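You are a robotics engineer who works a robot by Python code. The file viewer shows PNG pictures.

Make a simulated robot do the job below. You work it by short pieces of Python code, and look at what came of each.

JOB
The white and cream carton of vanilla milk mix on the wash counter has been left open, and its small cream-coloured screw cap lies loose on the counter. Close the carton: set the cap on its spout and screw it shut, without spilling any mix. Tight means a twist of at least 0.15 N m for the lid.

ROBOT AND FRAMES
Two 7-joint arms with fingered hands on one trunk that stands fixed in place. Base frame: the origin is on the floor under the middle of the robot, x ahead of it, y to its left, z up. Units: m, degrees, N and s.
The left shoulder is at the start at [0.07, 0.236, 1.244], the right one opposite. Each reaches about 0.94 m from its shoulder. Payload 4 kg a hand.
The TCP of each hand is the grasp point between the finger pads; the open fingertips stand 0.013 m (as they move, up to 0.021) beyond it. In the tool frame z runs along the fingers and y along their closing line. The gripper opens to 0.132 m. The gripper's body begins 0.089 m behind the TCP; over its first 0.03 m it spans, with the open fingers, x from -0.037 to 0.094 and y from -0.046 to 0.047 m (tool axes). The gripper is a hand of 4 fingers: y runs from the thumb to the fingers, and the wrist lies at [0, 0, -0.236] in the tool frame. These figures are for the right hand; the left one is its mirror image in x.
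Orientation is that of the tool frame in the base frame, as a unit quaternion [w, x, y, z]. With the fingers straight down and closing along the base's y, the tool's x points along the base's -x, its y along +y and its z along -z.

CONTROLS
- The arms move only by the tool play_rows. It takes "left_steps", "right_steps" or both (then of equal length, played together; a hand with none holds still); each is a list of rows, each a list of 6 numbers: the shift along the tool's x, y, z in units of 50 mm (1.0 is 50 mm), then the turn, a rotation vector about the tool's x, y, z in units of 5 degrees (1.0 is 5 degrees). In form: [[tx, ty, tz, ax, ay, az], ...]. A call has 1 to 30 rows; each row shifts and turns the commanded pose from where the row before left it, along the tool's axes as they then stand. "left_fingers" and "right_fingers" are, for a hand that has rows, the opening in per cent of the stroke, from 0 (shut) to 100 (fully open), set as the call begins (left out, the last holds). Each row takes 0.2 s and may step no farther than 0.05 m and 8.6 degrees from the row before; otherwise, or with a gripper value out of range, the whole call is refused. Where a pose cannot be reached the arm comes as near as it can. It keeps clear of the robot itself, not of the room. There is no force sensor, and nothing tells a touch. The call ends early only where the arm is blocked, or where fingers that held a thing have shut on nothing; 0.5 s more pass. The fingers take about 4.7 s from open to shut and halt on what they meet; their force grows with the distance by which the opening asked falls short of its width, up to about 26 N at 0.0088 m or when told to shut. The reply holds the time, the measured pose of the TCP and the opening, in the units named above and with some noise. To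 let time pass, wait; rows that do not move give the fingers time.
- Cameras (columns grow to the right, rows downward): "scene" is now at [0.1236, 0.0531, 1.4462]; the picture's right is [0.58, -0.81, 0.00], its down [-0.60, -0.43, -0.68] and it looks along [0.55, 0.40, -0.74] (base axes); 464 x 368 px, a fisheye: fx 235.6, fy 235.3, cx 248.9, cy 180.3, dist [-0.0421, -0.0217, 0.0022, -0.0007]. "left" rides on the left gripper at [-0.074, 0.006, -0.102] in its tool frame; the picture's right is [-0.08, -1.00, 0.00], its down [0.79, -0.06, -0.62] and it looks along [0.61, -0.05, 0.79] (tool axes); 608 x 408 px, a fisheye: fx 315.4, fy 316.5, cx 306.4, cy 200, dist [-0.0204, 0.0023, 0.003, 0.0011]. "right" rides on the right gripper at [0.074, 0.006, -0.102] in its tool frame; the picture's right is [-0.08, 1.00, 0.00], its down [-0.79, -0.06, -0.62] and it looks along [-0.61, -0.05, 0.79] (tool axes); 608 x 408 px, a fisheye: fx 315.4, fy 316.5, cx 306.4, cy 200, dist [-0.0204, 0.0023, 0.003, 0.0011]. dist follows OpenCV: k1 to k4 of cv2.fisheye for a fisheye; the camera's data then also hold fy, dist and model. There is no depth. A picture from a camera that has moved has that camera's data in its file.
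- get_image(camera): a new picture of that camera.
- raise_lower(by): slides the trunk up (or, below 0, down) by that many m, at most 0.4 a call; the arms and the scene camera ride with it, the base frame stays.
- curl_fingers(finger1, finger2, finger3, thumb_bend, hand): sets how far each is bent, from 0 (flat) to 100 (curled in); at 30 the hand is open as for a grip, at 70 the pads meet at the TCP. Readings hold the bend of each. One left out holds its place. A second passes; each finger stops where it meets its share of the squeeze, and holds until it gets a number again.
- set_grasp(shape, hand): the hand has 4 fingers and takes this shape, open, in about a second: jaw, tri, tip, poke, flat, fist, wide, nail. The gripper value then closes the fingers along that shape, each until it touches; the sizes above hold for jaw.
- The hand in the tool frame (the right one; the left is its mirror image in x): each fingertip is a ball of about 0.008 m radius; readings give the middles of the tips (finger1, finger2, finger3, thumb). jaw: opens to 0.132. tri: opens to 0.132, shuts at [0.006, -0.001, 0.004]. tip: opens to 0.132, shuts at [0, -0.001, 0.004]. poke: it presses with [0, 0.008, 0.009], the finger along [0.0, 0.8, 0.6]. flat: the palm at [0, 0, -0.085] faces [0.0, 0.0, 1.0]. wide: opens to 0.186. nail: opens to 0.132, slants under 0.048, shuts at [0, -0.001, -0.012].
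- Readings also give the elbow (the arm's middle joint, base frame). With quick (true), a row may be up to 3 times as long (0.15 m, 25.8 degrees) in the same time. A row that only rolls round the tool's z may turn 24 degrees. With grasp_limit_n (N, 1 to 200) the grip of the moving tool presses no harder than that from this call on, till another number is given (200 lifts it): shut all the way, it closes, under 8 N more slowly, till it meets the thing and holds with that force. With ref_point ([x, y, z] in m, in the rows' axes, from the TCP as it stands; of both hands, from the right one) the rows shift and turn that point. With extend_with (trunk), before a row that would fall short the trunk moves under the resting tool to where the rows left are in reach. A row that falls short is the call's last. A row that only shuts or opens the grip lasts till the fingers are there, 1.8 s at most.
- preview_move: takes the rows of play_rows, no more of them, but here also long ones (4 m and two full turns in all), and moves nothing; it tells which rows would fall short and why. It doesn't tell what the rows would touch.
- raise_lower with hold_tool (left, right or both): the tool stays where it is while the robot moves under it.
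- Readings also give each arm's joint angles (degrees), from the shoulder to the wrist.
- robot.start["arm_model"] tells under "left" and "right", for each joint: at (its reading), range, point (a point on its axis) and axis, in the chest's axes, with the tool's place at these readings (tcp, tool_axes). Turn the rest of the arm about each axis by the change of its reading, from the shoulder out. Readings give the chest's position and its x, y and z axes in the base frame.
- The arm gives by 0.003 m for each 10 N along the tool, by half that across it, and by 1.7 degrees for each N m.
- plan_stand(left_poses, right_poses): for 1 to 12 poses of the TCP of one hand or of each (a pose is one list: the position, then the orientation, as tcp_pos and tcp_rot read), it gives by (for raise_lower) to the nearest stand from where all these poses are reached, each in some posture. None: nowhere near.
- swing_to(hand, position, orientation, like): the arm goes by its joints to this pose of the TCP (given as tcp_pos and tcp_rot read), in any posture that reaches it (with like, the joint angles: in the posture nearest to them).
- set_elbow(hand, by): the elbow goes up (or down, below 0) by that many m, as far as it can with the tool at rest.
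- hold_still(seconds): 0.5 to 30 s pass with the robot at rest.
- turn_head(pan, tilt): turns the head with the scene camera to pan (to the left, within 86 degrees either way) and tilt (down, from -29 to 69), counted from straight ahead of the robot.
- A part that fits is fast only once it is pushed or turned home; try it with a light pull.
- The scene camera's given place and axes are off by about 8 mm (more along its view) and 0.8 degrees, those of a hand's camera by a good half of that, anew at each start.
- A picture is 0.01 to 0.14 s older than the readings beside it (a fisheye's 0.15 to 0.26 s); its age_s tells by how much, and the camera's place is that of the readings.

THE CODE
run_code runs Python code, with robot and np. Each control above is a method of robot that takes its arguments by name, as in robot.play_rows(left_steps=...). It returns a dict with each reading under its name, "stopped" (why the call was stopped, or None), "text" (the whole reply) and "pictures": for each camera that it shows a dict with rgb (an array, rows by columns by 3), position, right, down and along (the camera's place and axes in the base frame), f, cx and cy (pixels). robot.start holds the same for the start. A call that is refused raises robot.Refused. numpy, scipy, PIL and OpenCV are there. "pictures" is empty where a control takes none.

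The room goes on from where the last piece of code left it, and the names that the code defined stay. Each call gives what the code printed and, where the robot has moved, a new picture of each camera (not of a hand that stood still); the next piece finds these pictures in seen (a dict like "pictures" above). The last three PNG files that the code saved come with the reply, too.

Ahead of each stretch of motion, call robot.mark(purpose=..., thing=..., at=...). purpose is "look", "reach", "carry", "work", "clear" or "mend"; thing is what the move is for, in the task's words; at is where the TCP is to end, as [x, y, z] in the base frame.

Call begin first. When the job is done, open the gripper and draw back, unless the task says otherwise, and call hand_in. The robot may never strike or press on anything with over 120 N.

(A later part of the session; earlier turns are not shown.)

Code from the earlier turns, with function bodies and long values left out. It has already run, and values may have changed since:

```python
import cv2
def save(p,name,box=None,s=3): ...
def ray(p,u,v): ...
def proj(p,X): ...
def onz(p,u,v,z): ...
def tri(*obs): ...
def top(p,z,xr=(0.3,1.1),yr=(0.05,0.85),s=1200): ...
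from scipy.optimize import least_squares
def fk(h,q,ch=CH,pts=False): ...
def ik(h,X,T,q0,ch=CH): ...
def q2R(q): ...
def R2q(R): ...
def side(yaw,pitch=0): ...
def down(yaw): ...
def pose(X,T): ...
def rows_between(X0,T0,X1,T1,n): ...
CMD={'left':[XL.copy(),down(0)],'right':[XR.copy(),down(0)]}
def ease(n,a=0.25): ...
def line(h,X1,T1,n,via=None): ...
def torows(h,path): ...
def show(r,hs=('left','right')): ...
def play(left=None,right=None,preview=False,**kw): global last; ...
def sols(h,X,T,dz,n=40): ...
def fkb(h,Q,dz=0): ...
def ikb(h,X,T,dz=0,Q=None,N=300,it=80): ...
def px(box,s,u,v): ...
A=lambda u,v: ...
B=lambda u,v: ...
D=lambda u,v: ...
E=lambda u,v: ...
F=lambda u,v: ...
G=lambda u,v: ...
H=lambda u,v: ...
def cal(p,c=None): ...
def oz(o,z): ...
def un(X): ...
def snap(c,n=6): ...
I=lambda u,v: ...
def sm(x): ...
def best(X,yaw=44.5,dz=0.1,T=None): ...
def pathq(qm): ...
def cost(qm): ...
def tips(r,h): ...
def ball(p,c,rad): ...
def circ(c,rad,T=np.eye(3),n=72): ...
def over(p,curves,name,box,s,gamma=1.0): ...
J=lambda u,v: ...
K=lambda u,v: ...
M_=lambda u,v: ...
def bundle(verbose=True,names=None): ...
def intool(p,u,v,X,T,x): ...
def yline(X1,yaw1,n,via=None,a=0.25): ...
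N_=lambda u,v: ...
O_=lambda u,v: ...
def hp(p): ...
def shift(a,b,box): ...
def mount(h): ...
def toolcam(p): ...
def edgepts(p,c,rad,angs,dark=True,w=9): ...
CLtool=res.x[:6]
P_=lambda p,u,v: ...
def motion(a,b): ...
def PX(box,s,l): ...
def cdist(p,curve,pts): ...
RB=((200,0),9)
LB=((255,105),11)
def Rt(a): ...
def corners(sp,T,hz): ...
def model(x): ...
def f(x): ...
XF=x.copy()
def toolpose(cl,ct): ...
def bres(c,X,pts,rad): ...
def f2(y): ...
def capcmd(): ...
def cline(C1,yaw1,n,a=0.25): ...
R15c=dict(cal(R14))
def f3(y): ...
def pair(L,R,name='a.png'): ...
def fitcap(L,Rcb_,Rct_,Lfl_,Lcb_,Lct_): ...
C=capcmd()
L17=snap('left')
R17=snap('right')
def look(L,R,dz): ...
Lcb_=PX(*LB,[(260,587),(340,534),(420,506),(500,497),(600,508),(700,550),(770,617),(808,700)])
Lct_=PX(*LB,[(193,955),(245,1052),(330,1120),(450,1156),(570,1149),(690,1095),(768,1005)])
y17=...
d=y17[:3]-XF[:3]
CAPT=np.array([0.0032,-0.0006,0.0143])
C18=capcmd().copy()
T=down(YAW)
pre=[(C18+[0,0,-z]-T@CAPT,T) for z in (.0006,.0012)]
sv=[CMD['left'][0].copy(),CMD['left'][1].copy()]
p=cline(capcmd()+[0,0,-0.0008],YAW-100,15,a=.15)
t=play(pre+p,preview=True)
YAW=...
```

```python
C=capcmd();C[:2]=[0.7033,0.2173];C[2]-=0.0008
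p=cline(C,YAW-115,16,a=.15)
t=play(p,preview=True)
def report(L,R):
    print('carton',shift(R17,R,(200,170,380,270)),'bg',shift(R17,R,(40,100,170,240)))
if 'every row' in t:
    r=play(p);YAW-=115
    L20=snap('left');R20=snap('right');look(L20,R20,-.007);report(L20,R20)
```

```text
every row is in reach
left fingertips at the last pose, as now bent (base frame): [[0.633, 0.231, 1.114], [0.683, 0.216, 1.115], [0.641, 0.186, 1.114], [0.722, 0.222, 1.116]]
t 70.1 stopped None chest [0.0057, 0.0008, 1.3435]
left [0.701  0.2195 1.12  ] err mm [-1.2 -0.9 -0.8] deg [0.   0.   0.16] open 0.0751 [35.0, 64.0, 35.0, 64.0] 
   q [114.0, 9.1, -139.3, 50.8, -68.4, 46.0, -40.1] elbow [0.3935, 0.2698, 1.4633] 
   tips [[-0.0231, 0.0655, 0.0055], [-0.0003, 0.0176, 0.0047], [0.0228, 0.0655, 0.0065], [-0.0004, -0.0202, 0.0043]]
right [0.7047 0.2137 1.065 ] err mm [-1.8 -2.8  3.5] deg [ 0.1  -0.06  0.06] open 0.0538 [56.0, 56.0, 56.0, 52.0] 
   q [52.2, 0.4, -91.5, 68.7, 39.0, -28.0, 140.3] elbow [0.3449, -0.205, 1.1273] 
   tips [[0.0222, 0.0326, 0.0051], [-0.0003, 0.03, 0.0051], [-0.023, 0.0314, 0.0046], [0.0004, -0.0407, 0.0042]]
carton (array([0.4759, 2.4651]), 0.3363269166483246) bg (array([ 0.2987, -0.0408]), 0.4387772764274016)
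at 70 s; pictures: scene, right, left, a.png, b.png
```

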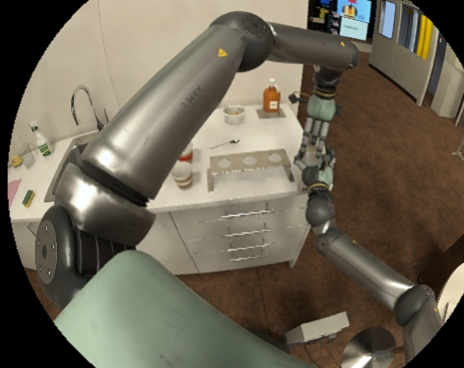

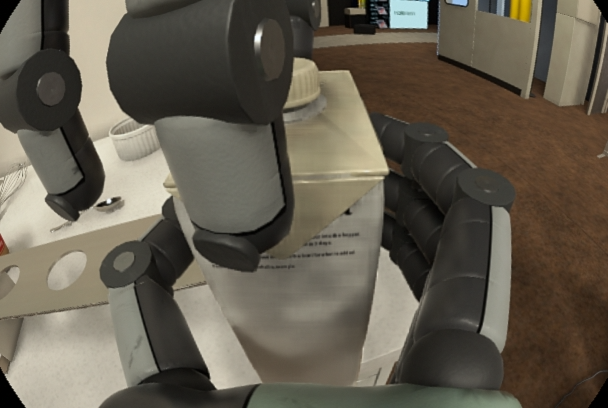

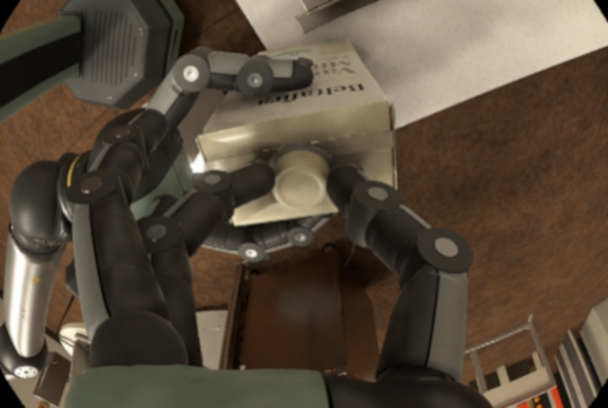

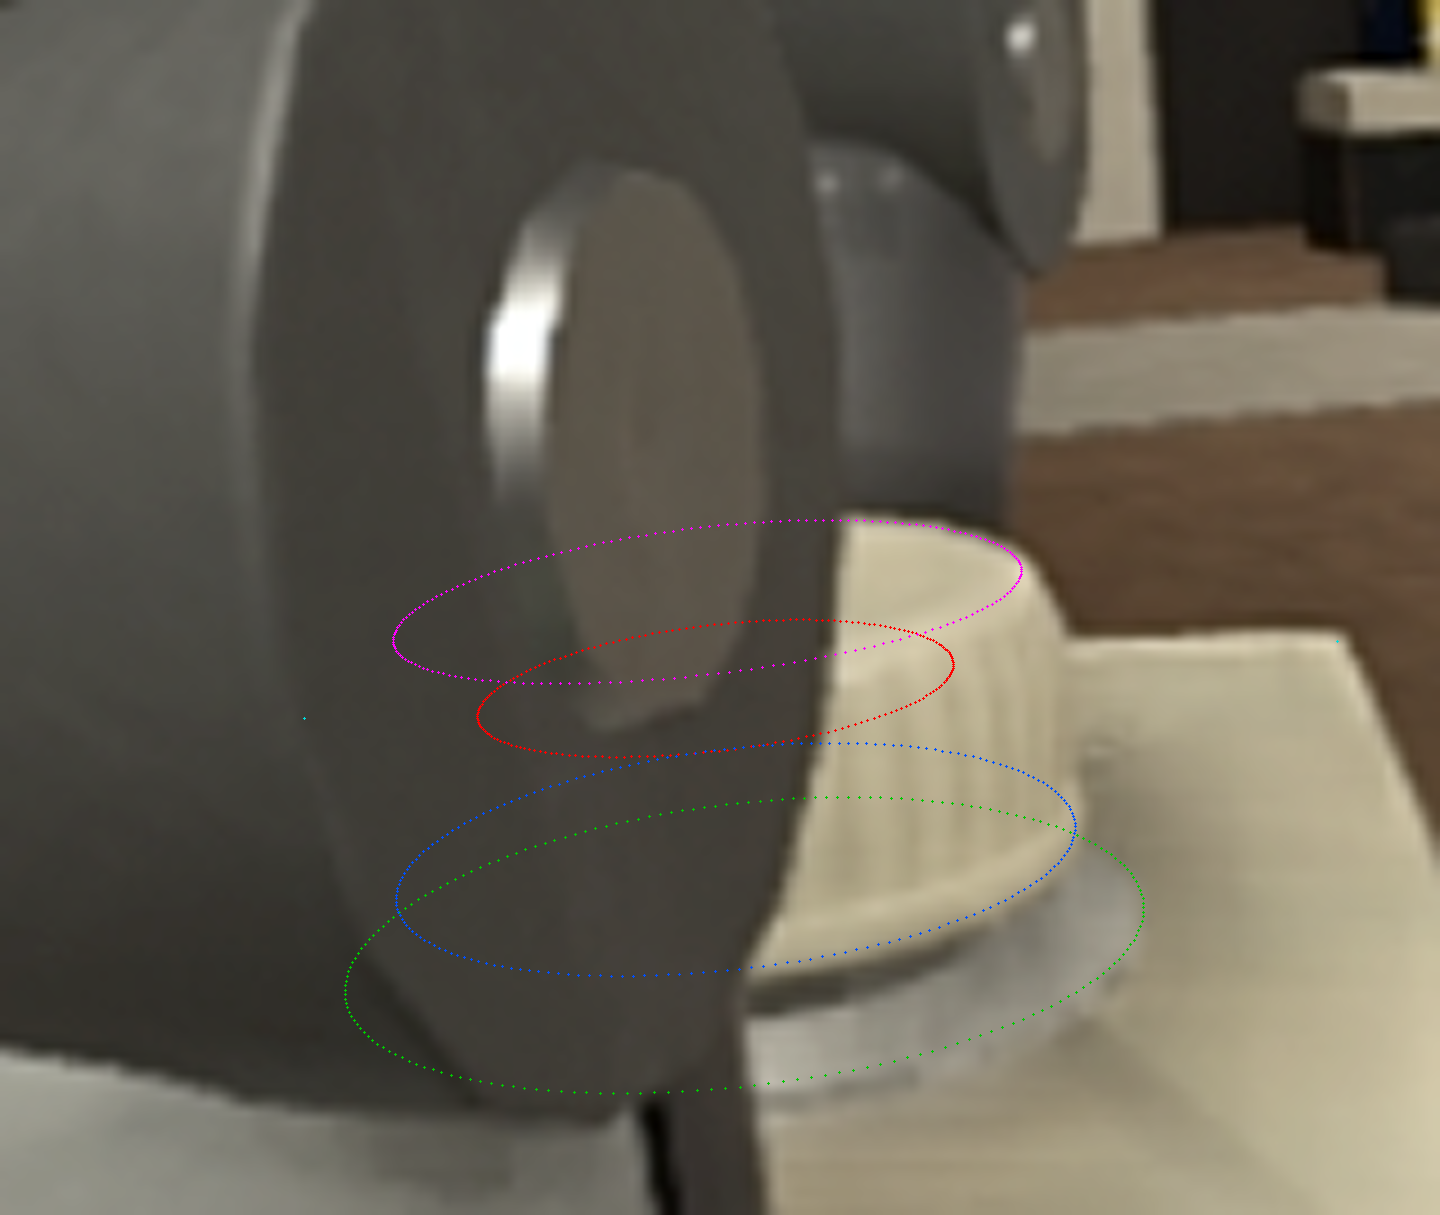

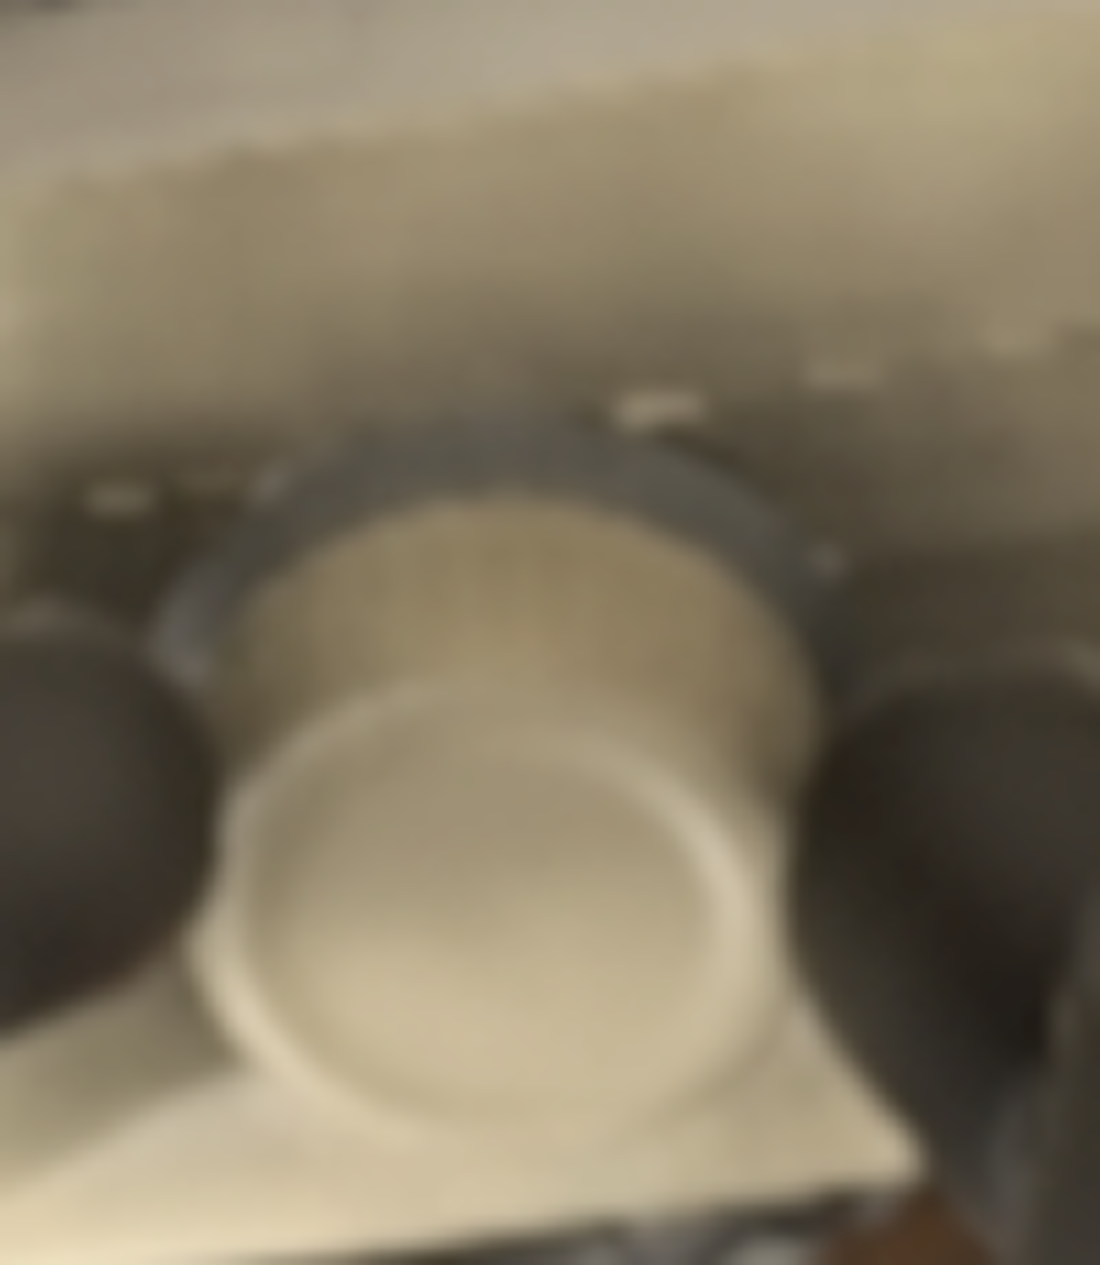

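```python
def report(L,R,ref=None):
    ref=ref or R17
    for nm,b in (('flapR',(300,165,385,265)),('flapL',(170,172,260,275)),('farR',(332,62,362,100)),('bg',(450,0,540,100)),('bg2',(100,100,175,170))):
        try: s,cc=shift(ref,R,b);print('  ',nm,s.round(2),round(cc,2),end='')
        except Exception: print('  ',nm,'fail',end='')
    print()
C=capcmd();C[2]-=0.0004
p=cline(C,YAW-70,10,a=.15)
r=play(p);YAW-=70
L21=snap('left');R21=snap('right');look(L21,R21,-.0076);report(L21,R21)
```

```text
t 72.4 stopped None chest [0.0057, 0.0006, 1.3438]
left [0.7044 0.2192 1.1207] err mm [-1.4 -0.2  0.3] deg [-0.14  0.08  0.05] open 0.0746 [35.0, 64.0, 35.0, 64.0] 
   q [113.8, 8.0, -141.2, 49.3, -67.3, 47.9, -109.9] elbow [0.3956, 0.2655, 1.4614] 
   tips [[-0.0231, 0.0655, 0.0055], [-0.0003, 0.0176, 0.0047], [0.0228, 0.0655, 0.0065], [-0.0004, -0.0202, 0.0043]]
right [0.7044 0.2138 1.0643] err mm [-2.1 -2.7  2.8] deg [ 0.1  -0.06 -0.09] open 0.0537 [56.0, 56.0, 56.0, 52.0] 
   q [52.1, 0.3, -91.6, 68.7, 39.3, -28.2, 140.0] elbow [0.3453, -0.2051, 1.1284] 
   tips [[0.0234, 0.0307, 0.0048], [-0.0003, 0.03, 0.0051], [-0.023, 0.0314, 0.0046], [0.0004, -0.0407, 0.0042]]
   flapR [-1.13  3.6 ] 0.82   flapL [-0.87  2.44] 0.9   farR [ 6.04 13.58] 0.43   bg [-1.09  0.22] 0.99   bg2 [1.34 2.03] 0.08
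at 72 s; pictures: scene, right, left, a.png, b.png
```

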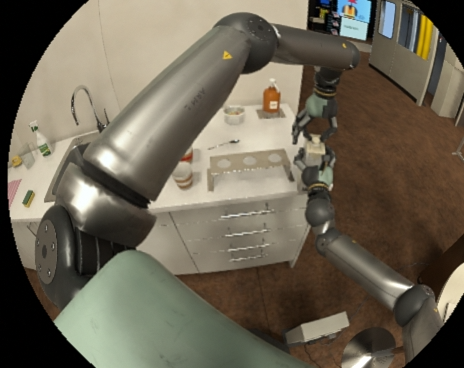

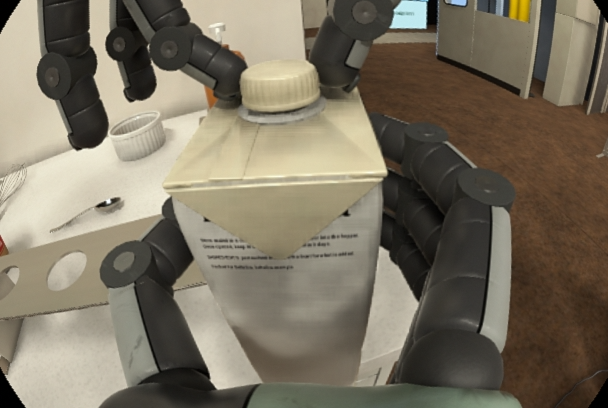

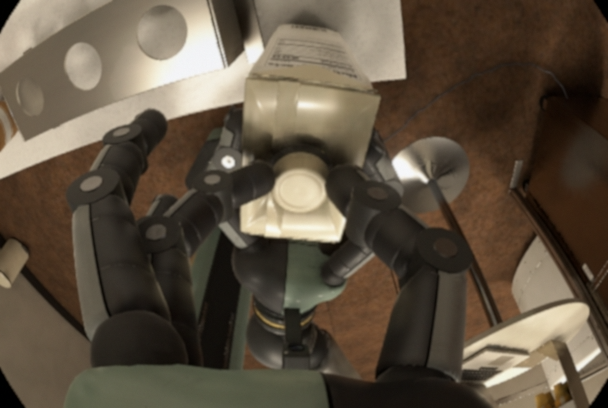

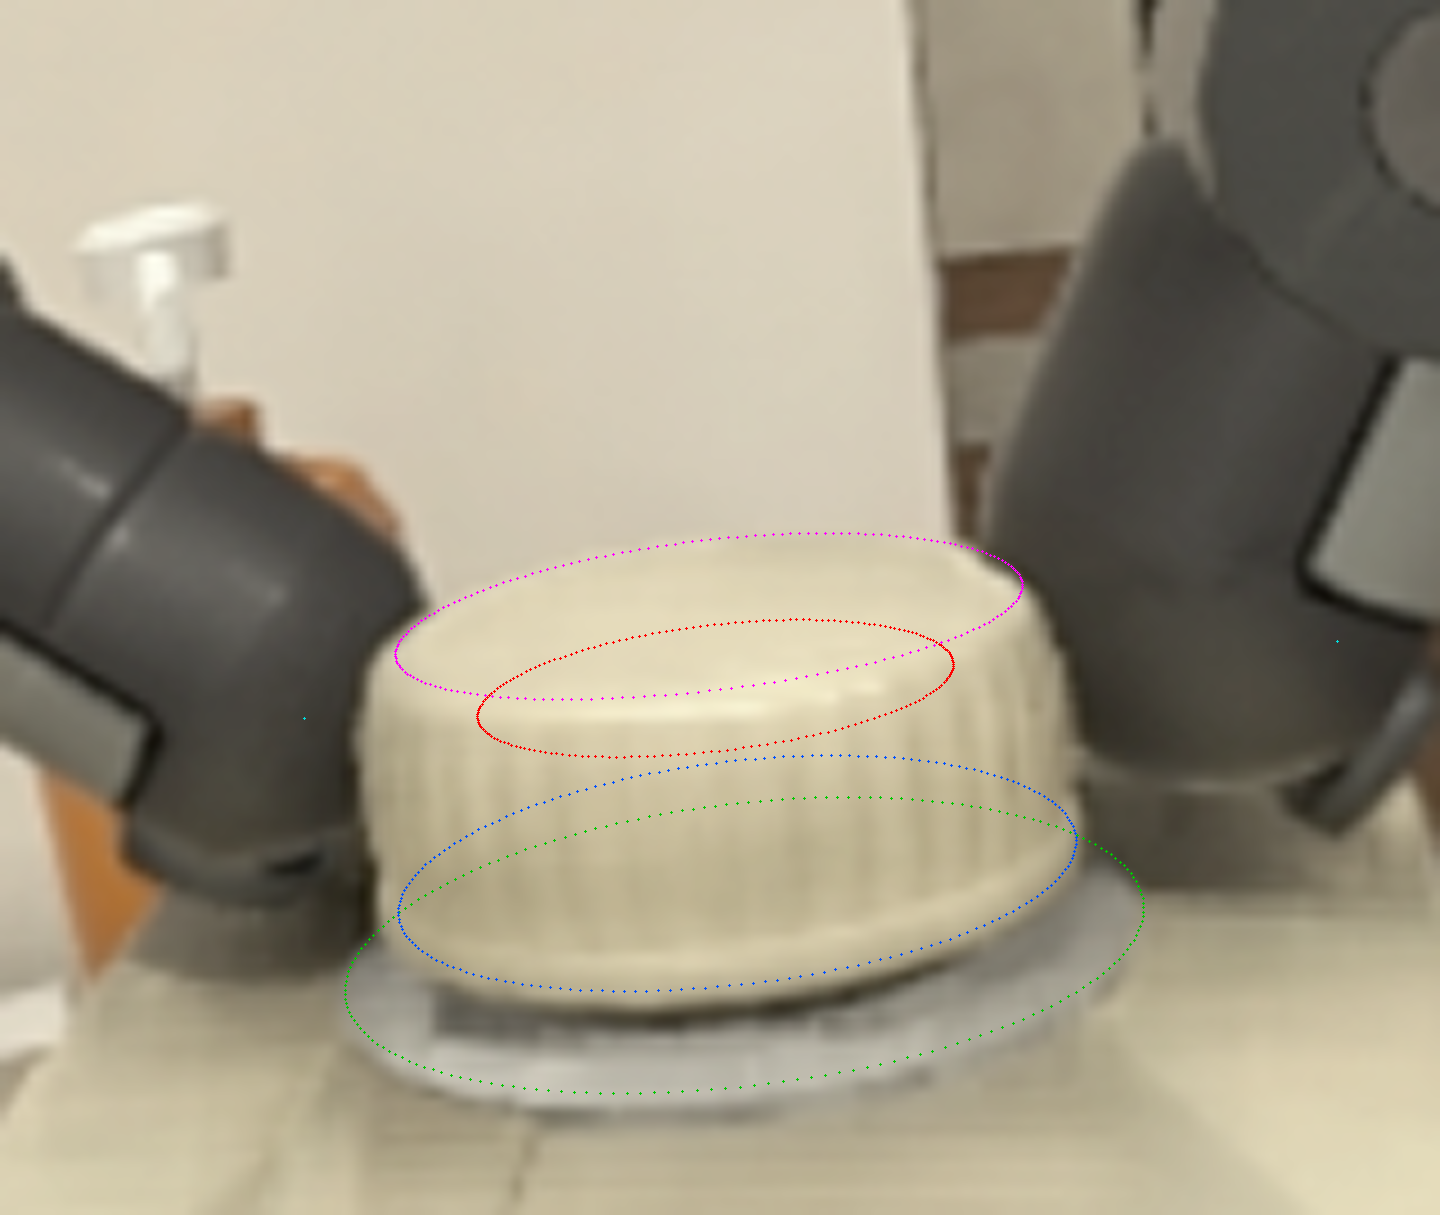

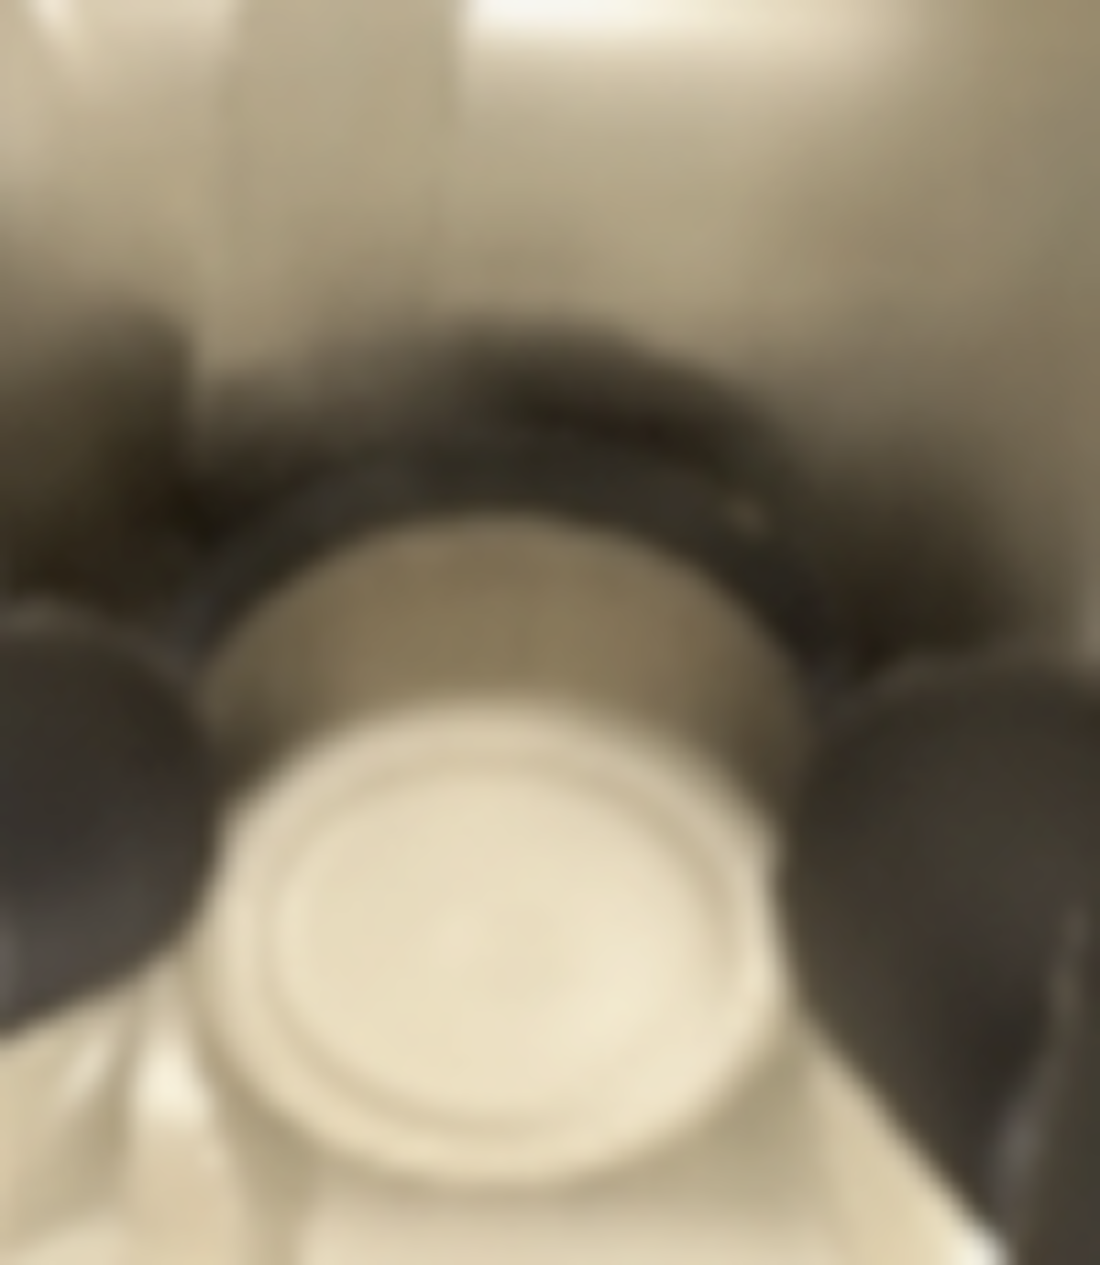

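```python
def turn(deg,n,dz=0,ex=None):
    global YAW,CAPT
    C0=capcmd();e0=CAPT.copy();e1=e0.copy()
    if ex is not None: e1[0]=ex
    p=[]
    for s in ease(n,.2):
        T=down(YAW-deg*s);p.append((C0+[0,0,dz*s]-T@(e0+(e1-e0)*s),T))
    r=play(p);YAW-=deg;CAPT=e1;return r
r=turn(25,5,-0.0002,0.0024)
L22=snap('left');R22=snap('right');look(L22,R22,-.008);report(L22,R22)
```

```text
t 74.1 stopped None chest [0.0054, 0.0005, 1.3432]
left [0.7048 0.2173 1.1199] err mm [-0.8 -0.8 -0.3] deg [-0.11 -0.12 -0.14] open 0.0738 [35.0, 64.0, 35.0, 64.0] 
   q [113.5, 8.0, -140.4, 48.8, -68.1, 47.4, -135.8] elbow [0.3987, 0.2613, 1.4606] 
   tips [[-0.0231, 0.0655, 0.0055], [-0.0003, 0.0176, 0.0047], [0.0228, 0.0655, 0.0065], [0.0001, -0.0201, 0.0046]]
right [0.7022 0.2135 1.0651] err mm [-4.3 -3.   3.6] deg [ 0.02 -0.08 -0.01] open 0.0537 [56.0, 56.0, 56.0, 52.0] 
   q [52.2, 0.4, -91.7, 69.0, 39.4, -28.2, 139.8] elbow [0.3458, -0.2083, 1.1289] 
   tips [[0.0234, 0.0307, 0.0048], [-0.0003, 0.03, 0.0051], [-0.023, 0.0314, 0.0046], [0.0004, -0.0407, 0.0042]]
   flapR [-1.99  5.7 ] 0.71   flapL [-1.61  4.02] 0.79   farR [ 6.07 15.15] 0.46   bg [-0.43  1.12] 0.99   bg2 [0.98 0.37] 0.48
at 74 s; pictures: scene, right, left, a.png, b.png
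```

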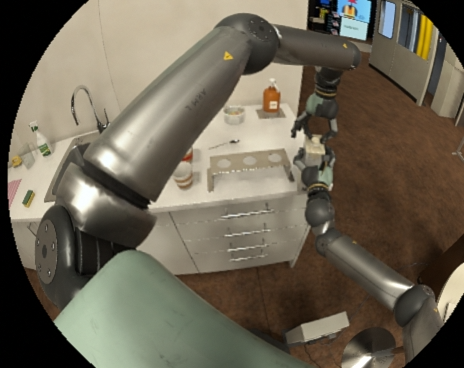

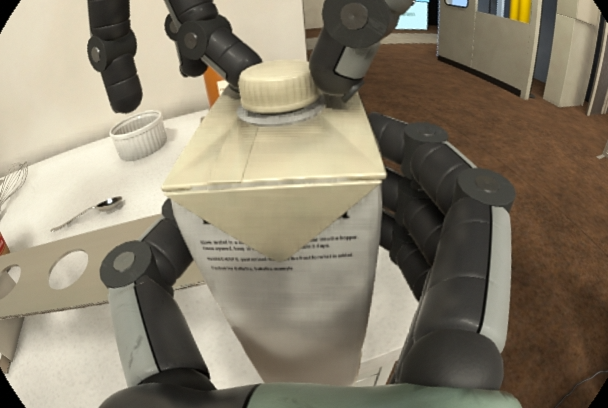

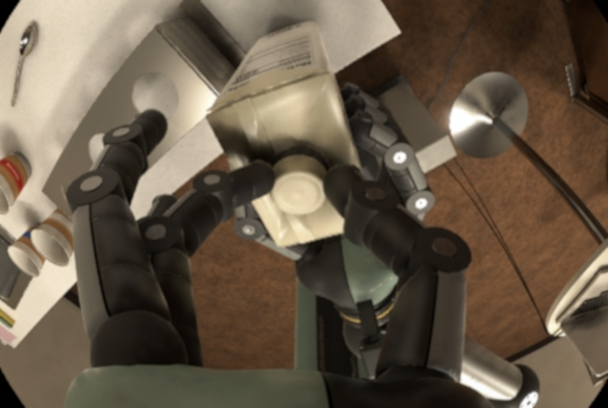

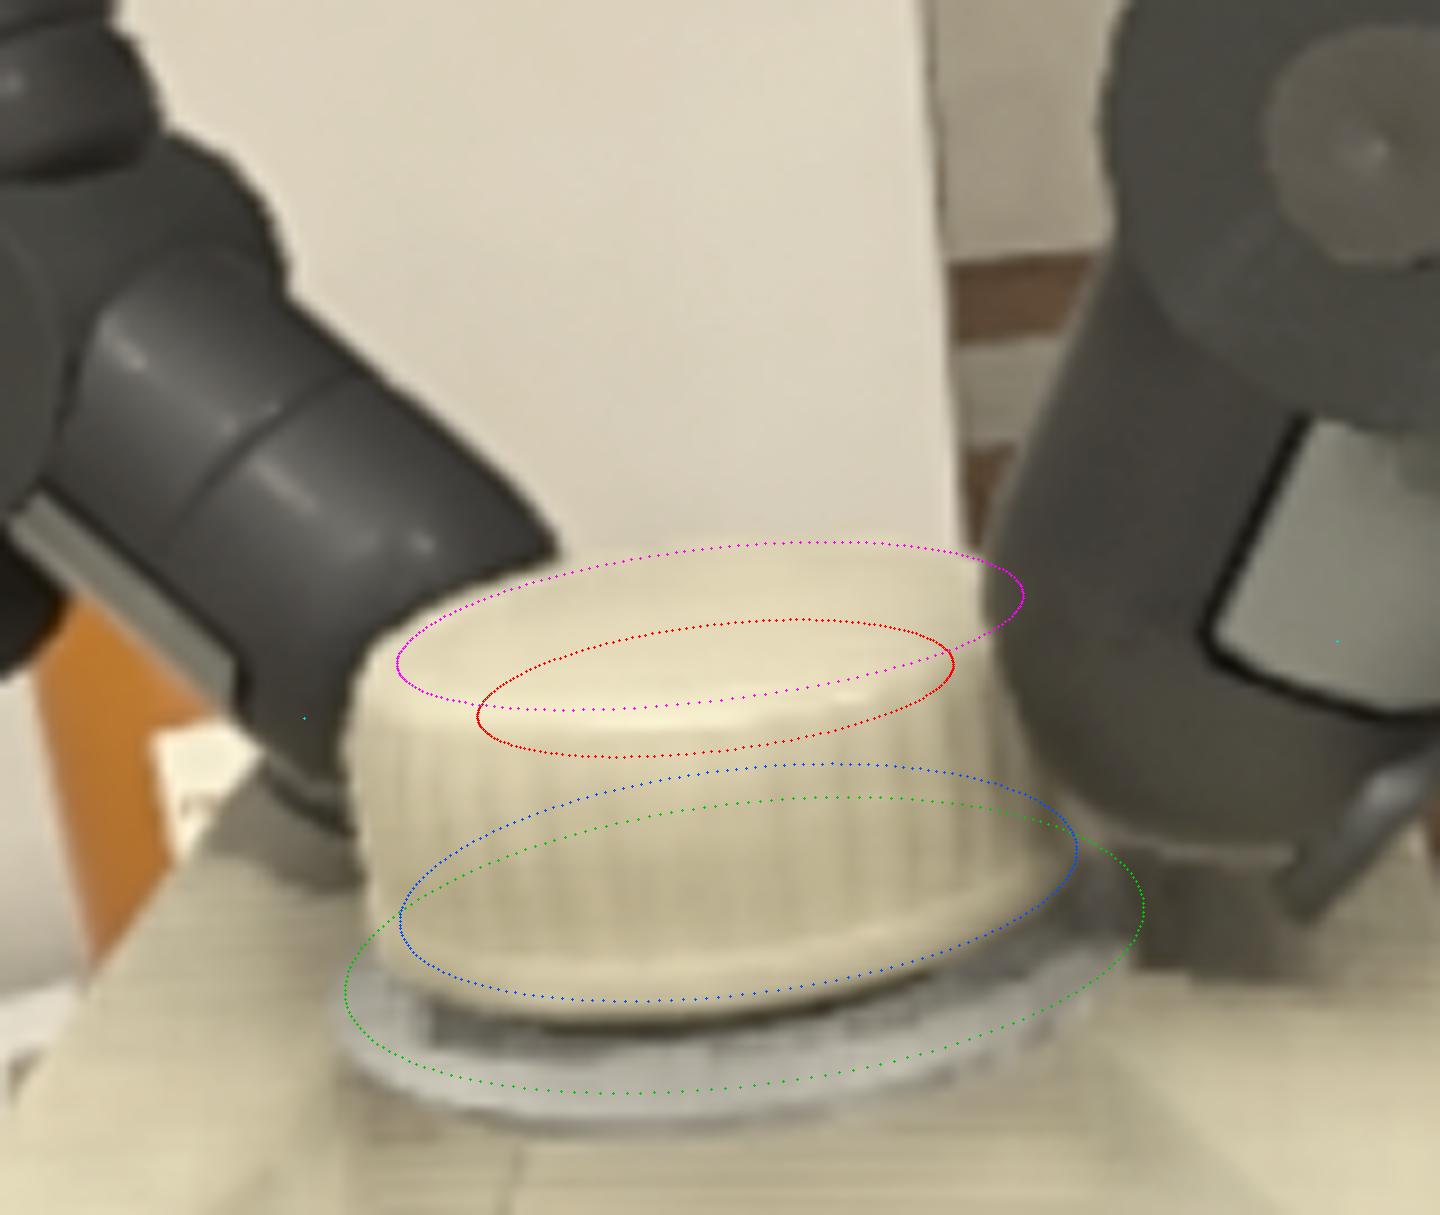

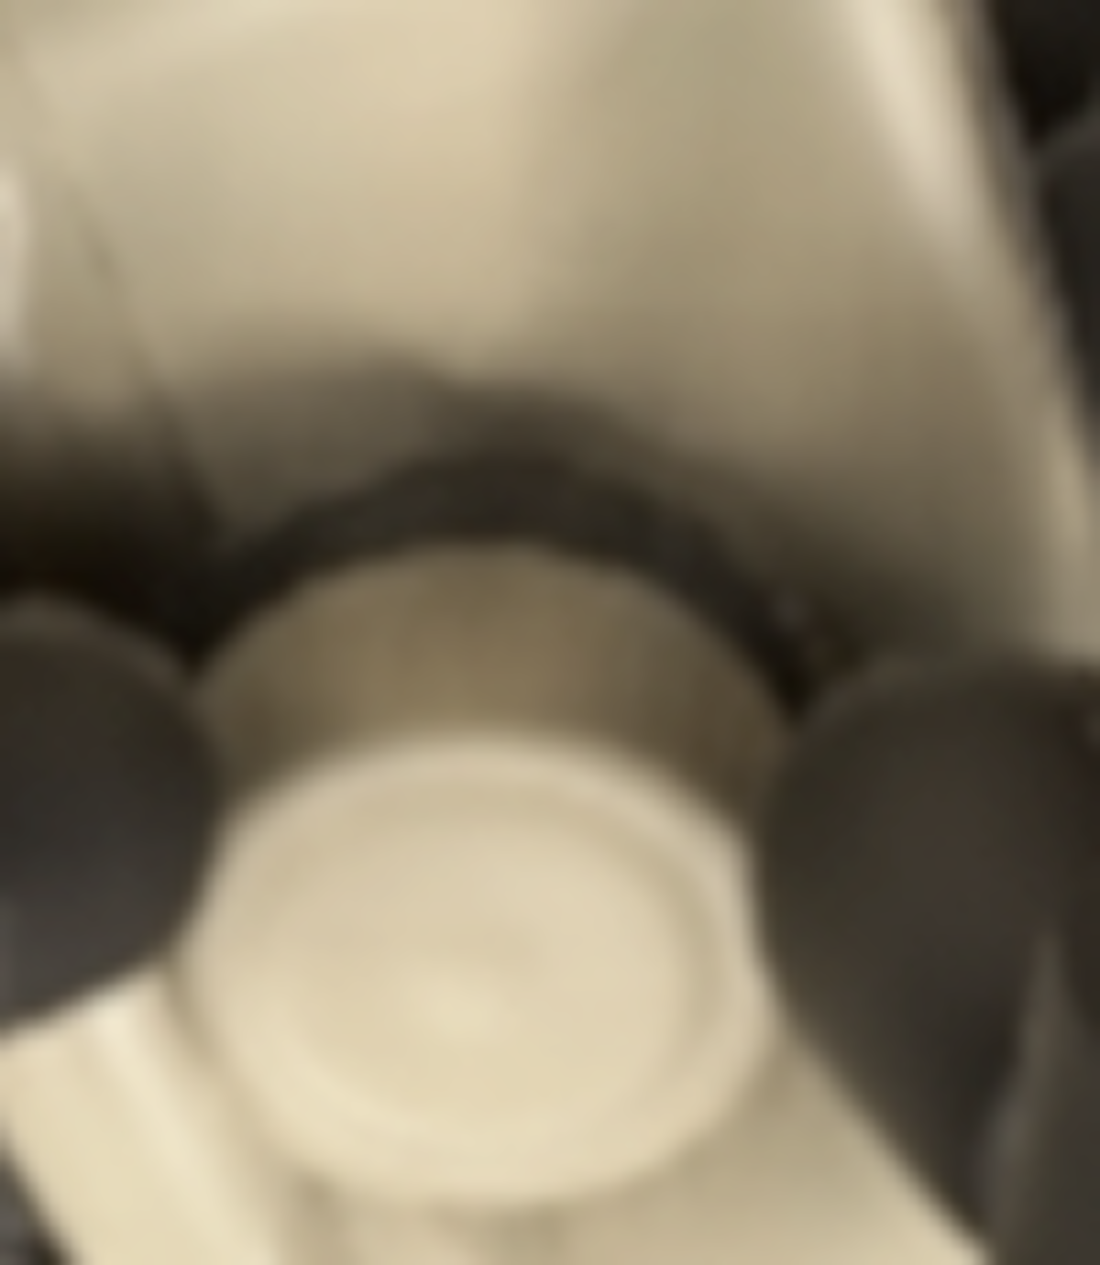

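```python
r=play([tuple(CMD['left'])]*3,left_fingers=31)
L23=snap('left');R23=snap('right');look(L23,R23,-.008);report(L23,R23)
def handrot(a,b,verbose=True):
    # rotation of the left hand from floor/far features in its camera
    ga=cv2.cvtColor(a['rgb'],cv2.COLOR_RGB2GRAY);ca=cal(a,CLtool)
    mask=np.zeros_like(ga);mask[10:360,500:595]=255;mask[15:200,430:520]=255;mask[20:290,10:38]=255;mask[15:90,38:200]=255
    pts=cv2.goodFeaturesToTrack(ga,40,0.01,14,mask=mask)[:,0].astype(int);obs=[]
    for u,v in pts:
        try:
            w=min(12,u-1,606-u,v-1);s,cc=shift(a,b,(u-w,v-w,u+w,v+w))
            if cc>.95:
                X=onz(ca,u,v,.93 if u<300 else (0.7 if v>220 else 0.0))
                if (X-ca['position'])@ca['along']>0: obs.append((X,np.array([u,v])+s))
        except Exception: pass
    res=least_squares(lambda x:np.r_[np.concatenate([proj(cal(ca,x),X)-uv for X,uv in obs]),x[:3]/.01],np.zeros(6),loss='soft_l1',f_scale=.2,x_scale=.001)
    M=np.column_stack([ca['right'],ca['down'],ca['along']]);print(len(obs),'shift mm',M@res.x[:3]*1000,'rot deg',np.degrees(M@res.x[3:]),res.fun.std())
handrot(L22,L23)
```

```text
t 76.7 stopped None chest [0.0058, 0.0007, 1.3432]
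left [0.7049 0.2178 1.1207] err mm [-0.7 -0.3  0.5] deg [-0.23 -0.01 -0.03] open 0.0406 [2.0, 57.0, 3.0, 58.0] 
   q [113.3, 7.6, -140.8, 48.3, -68.0, 48.1, -135.9] elbow [0.3983, 0.2609, 1.4574] 
   tips [[-0.0231, 0.1025, -0.0118], [0.0005, 0.0286, 0.0041], [0.0227, 0.1006, -0.0103], [-0.0003, -0.0301, 0.0037]]
right [0.7074 0.2137 1.0644] err mm [ 0.9 -2.8  2.9] deg [0.16 0.04 0.16] open 0.0537 [56.0, 56.0, 56.0, 52.0] 
   q [52.2, 0.3, -91.4, 68.5, 38.8, -28.0, 140.3] elbow [0.3452, -0.2054, 1.131] 
   tips [[0.0234, 0.0307, 0.0048], [-0.0003, 0.03, 0.0051], [-0.023, 0.0314, 0.0046], [0.0004, -0.0407, 0.0042]]
   flapR [-0.68  1.38] 0.93   flapL [-0.36  1.03] 0.96   farR [-12.77   0.2 ] 0.86   bg [-0.09 -0.14] 1.0   bg2 [0.23 0.43] 0.98
36 shift mm [-0.6873 -0.6716 -0.6455] rot deg [-0.1095  0.0283 -0.0906] 0.15152873347907328
at 77 s; pictures: scene, right, left, a.png, b.png
```

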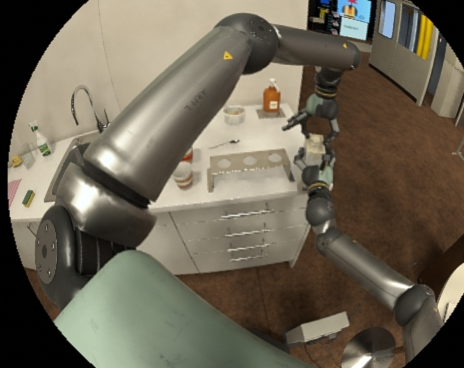

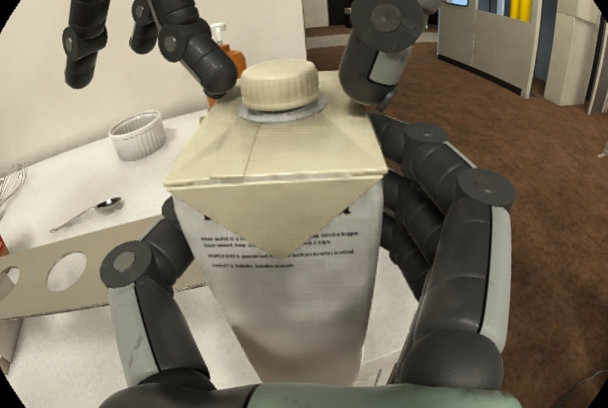

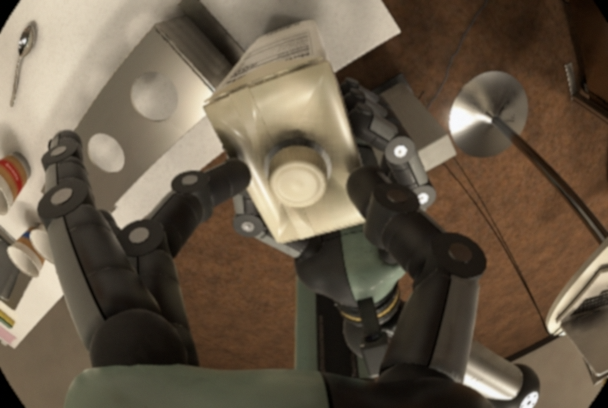

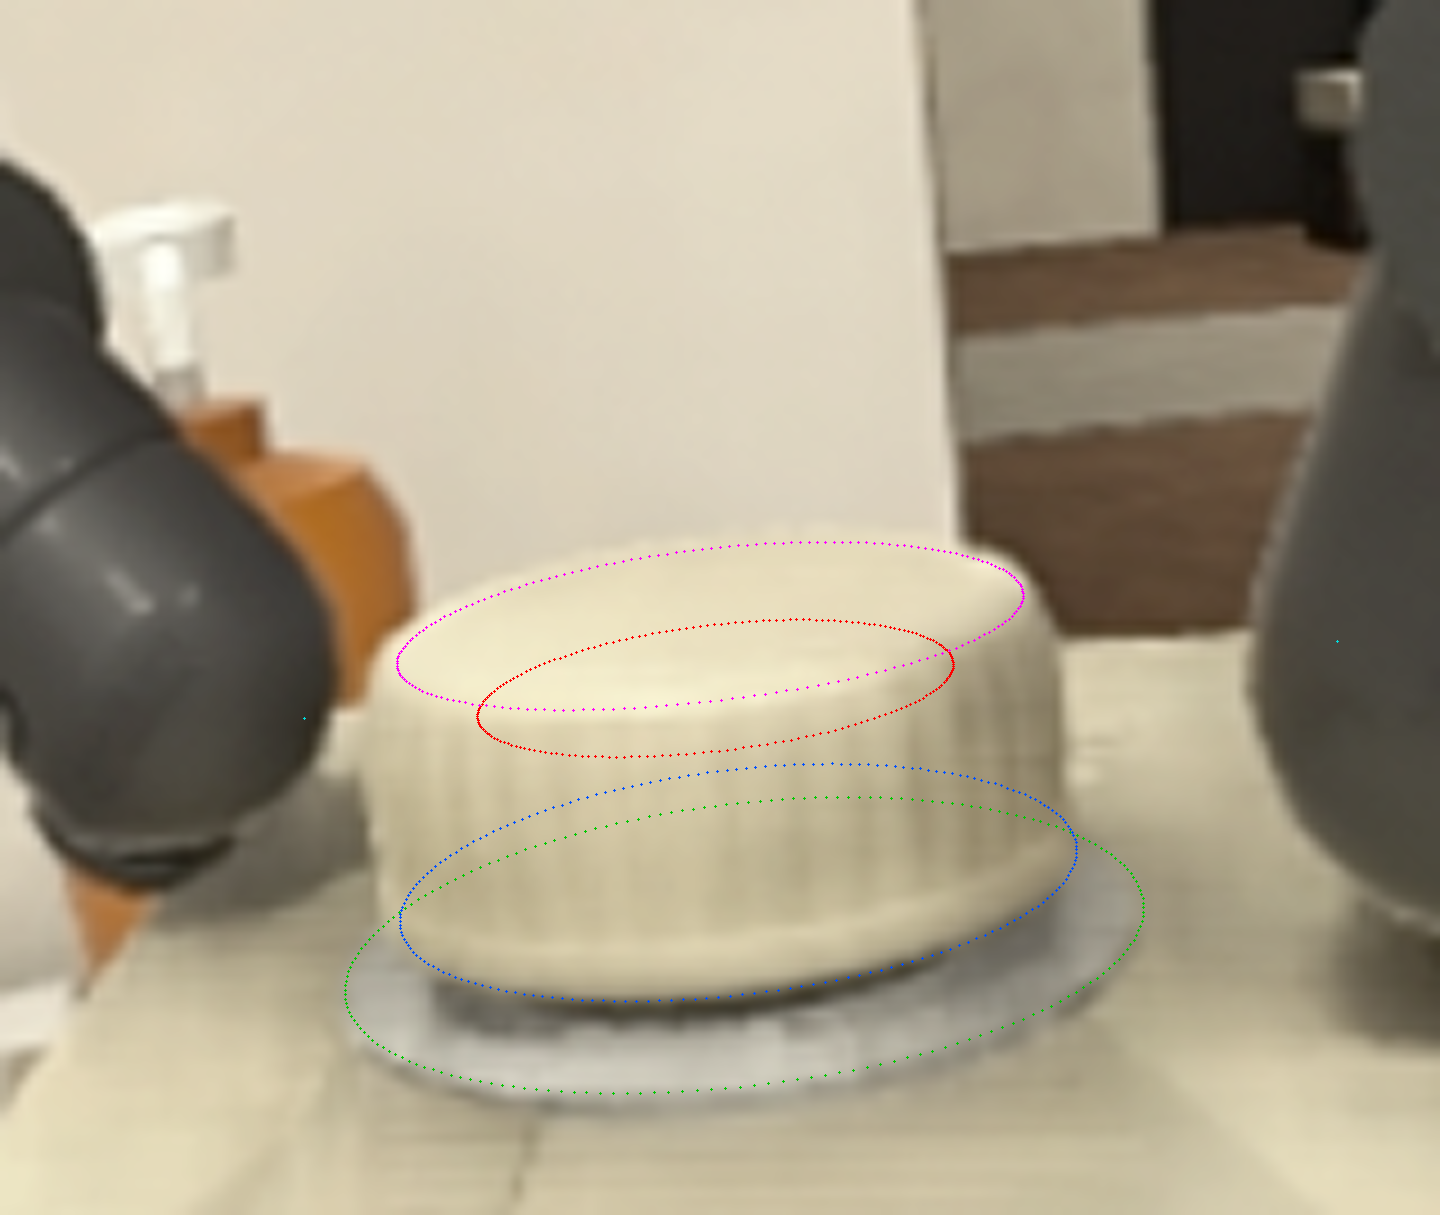

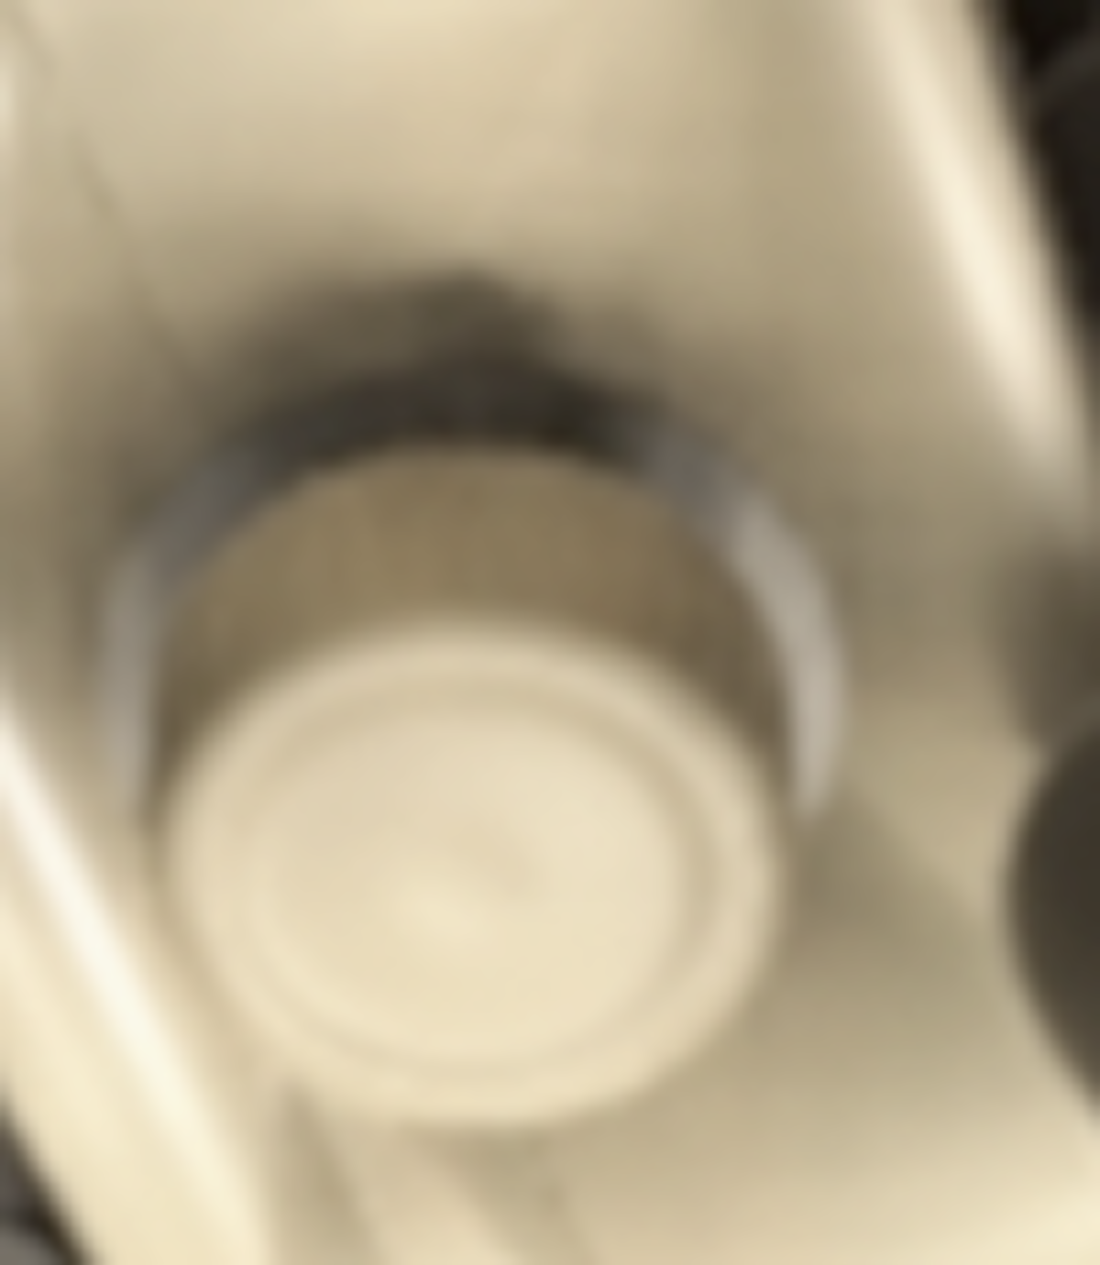

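```python
r=turn(-75,11,-0.0022,0.0004)
L24=snap('left');R24=snap('right');report(L24,R24)
save(R24,'a.png',(150,0,420,170),5);save(L24,'b.png',(200,120,410,245),7)
```

```text
t 79.4 stopped None chest [0.0072, 0.001, 1.3422]
left [0.7024 0.2156 1.1178] err mm [-0.4 -2.2 -0.2] deg [0.   0.   0.11] open 0.0406 [2.0, 57.0, 3.0, 58.0] 
   q [110.6, 8.3, -133.5, 44.3, -75.9, 42.6, -67.0] elbow [0.4003, 0.2658, 1.4464] 
   tips [[-0.0231, 0.1025, -0.0118], [0.0005, 0.0286, 0.0041], [0.0237, 0.0999, -0.0092], [-0.0003, -0.0301, 0.0037]]
right [0.7074 0.2138 1.0644] err mm [ 0.9 -2.7  2.9] deg [0.08 0.02 0.08] open 0.0537 [56.0, 56.0, 56.0, 52.0] 
   q [52.3, 0.3, -91.4, 68.6, 38.8, -28.0, 140.3] elbow [0.3452, -0.2054, 1.131] 
   tips [[0.0234, 0.0307, 0.0048], [-0.0003, 0.03, 0.0051], [-0.023, 0.0314, 0.0046], [0.0004, -0.0407, 0.0042]]
   flapR [-0.6   1.48] 0.93   flapL [-0.32  1.07] 0.95   farR [3.75 8.39] 0.73   bg [ 0.04 -0.12] 1.0   bg2 [-13.55 -14.95] 0.06
at 79 s; pictures: scene, left, a.png, b.png
```

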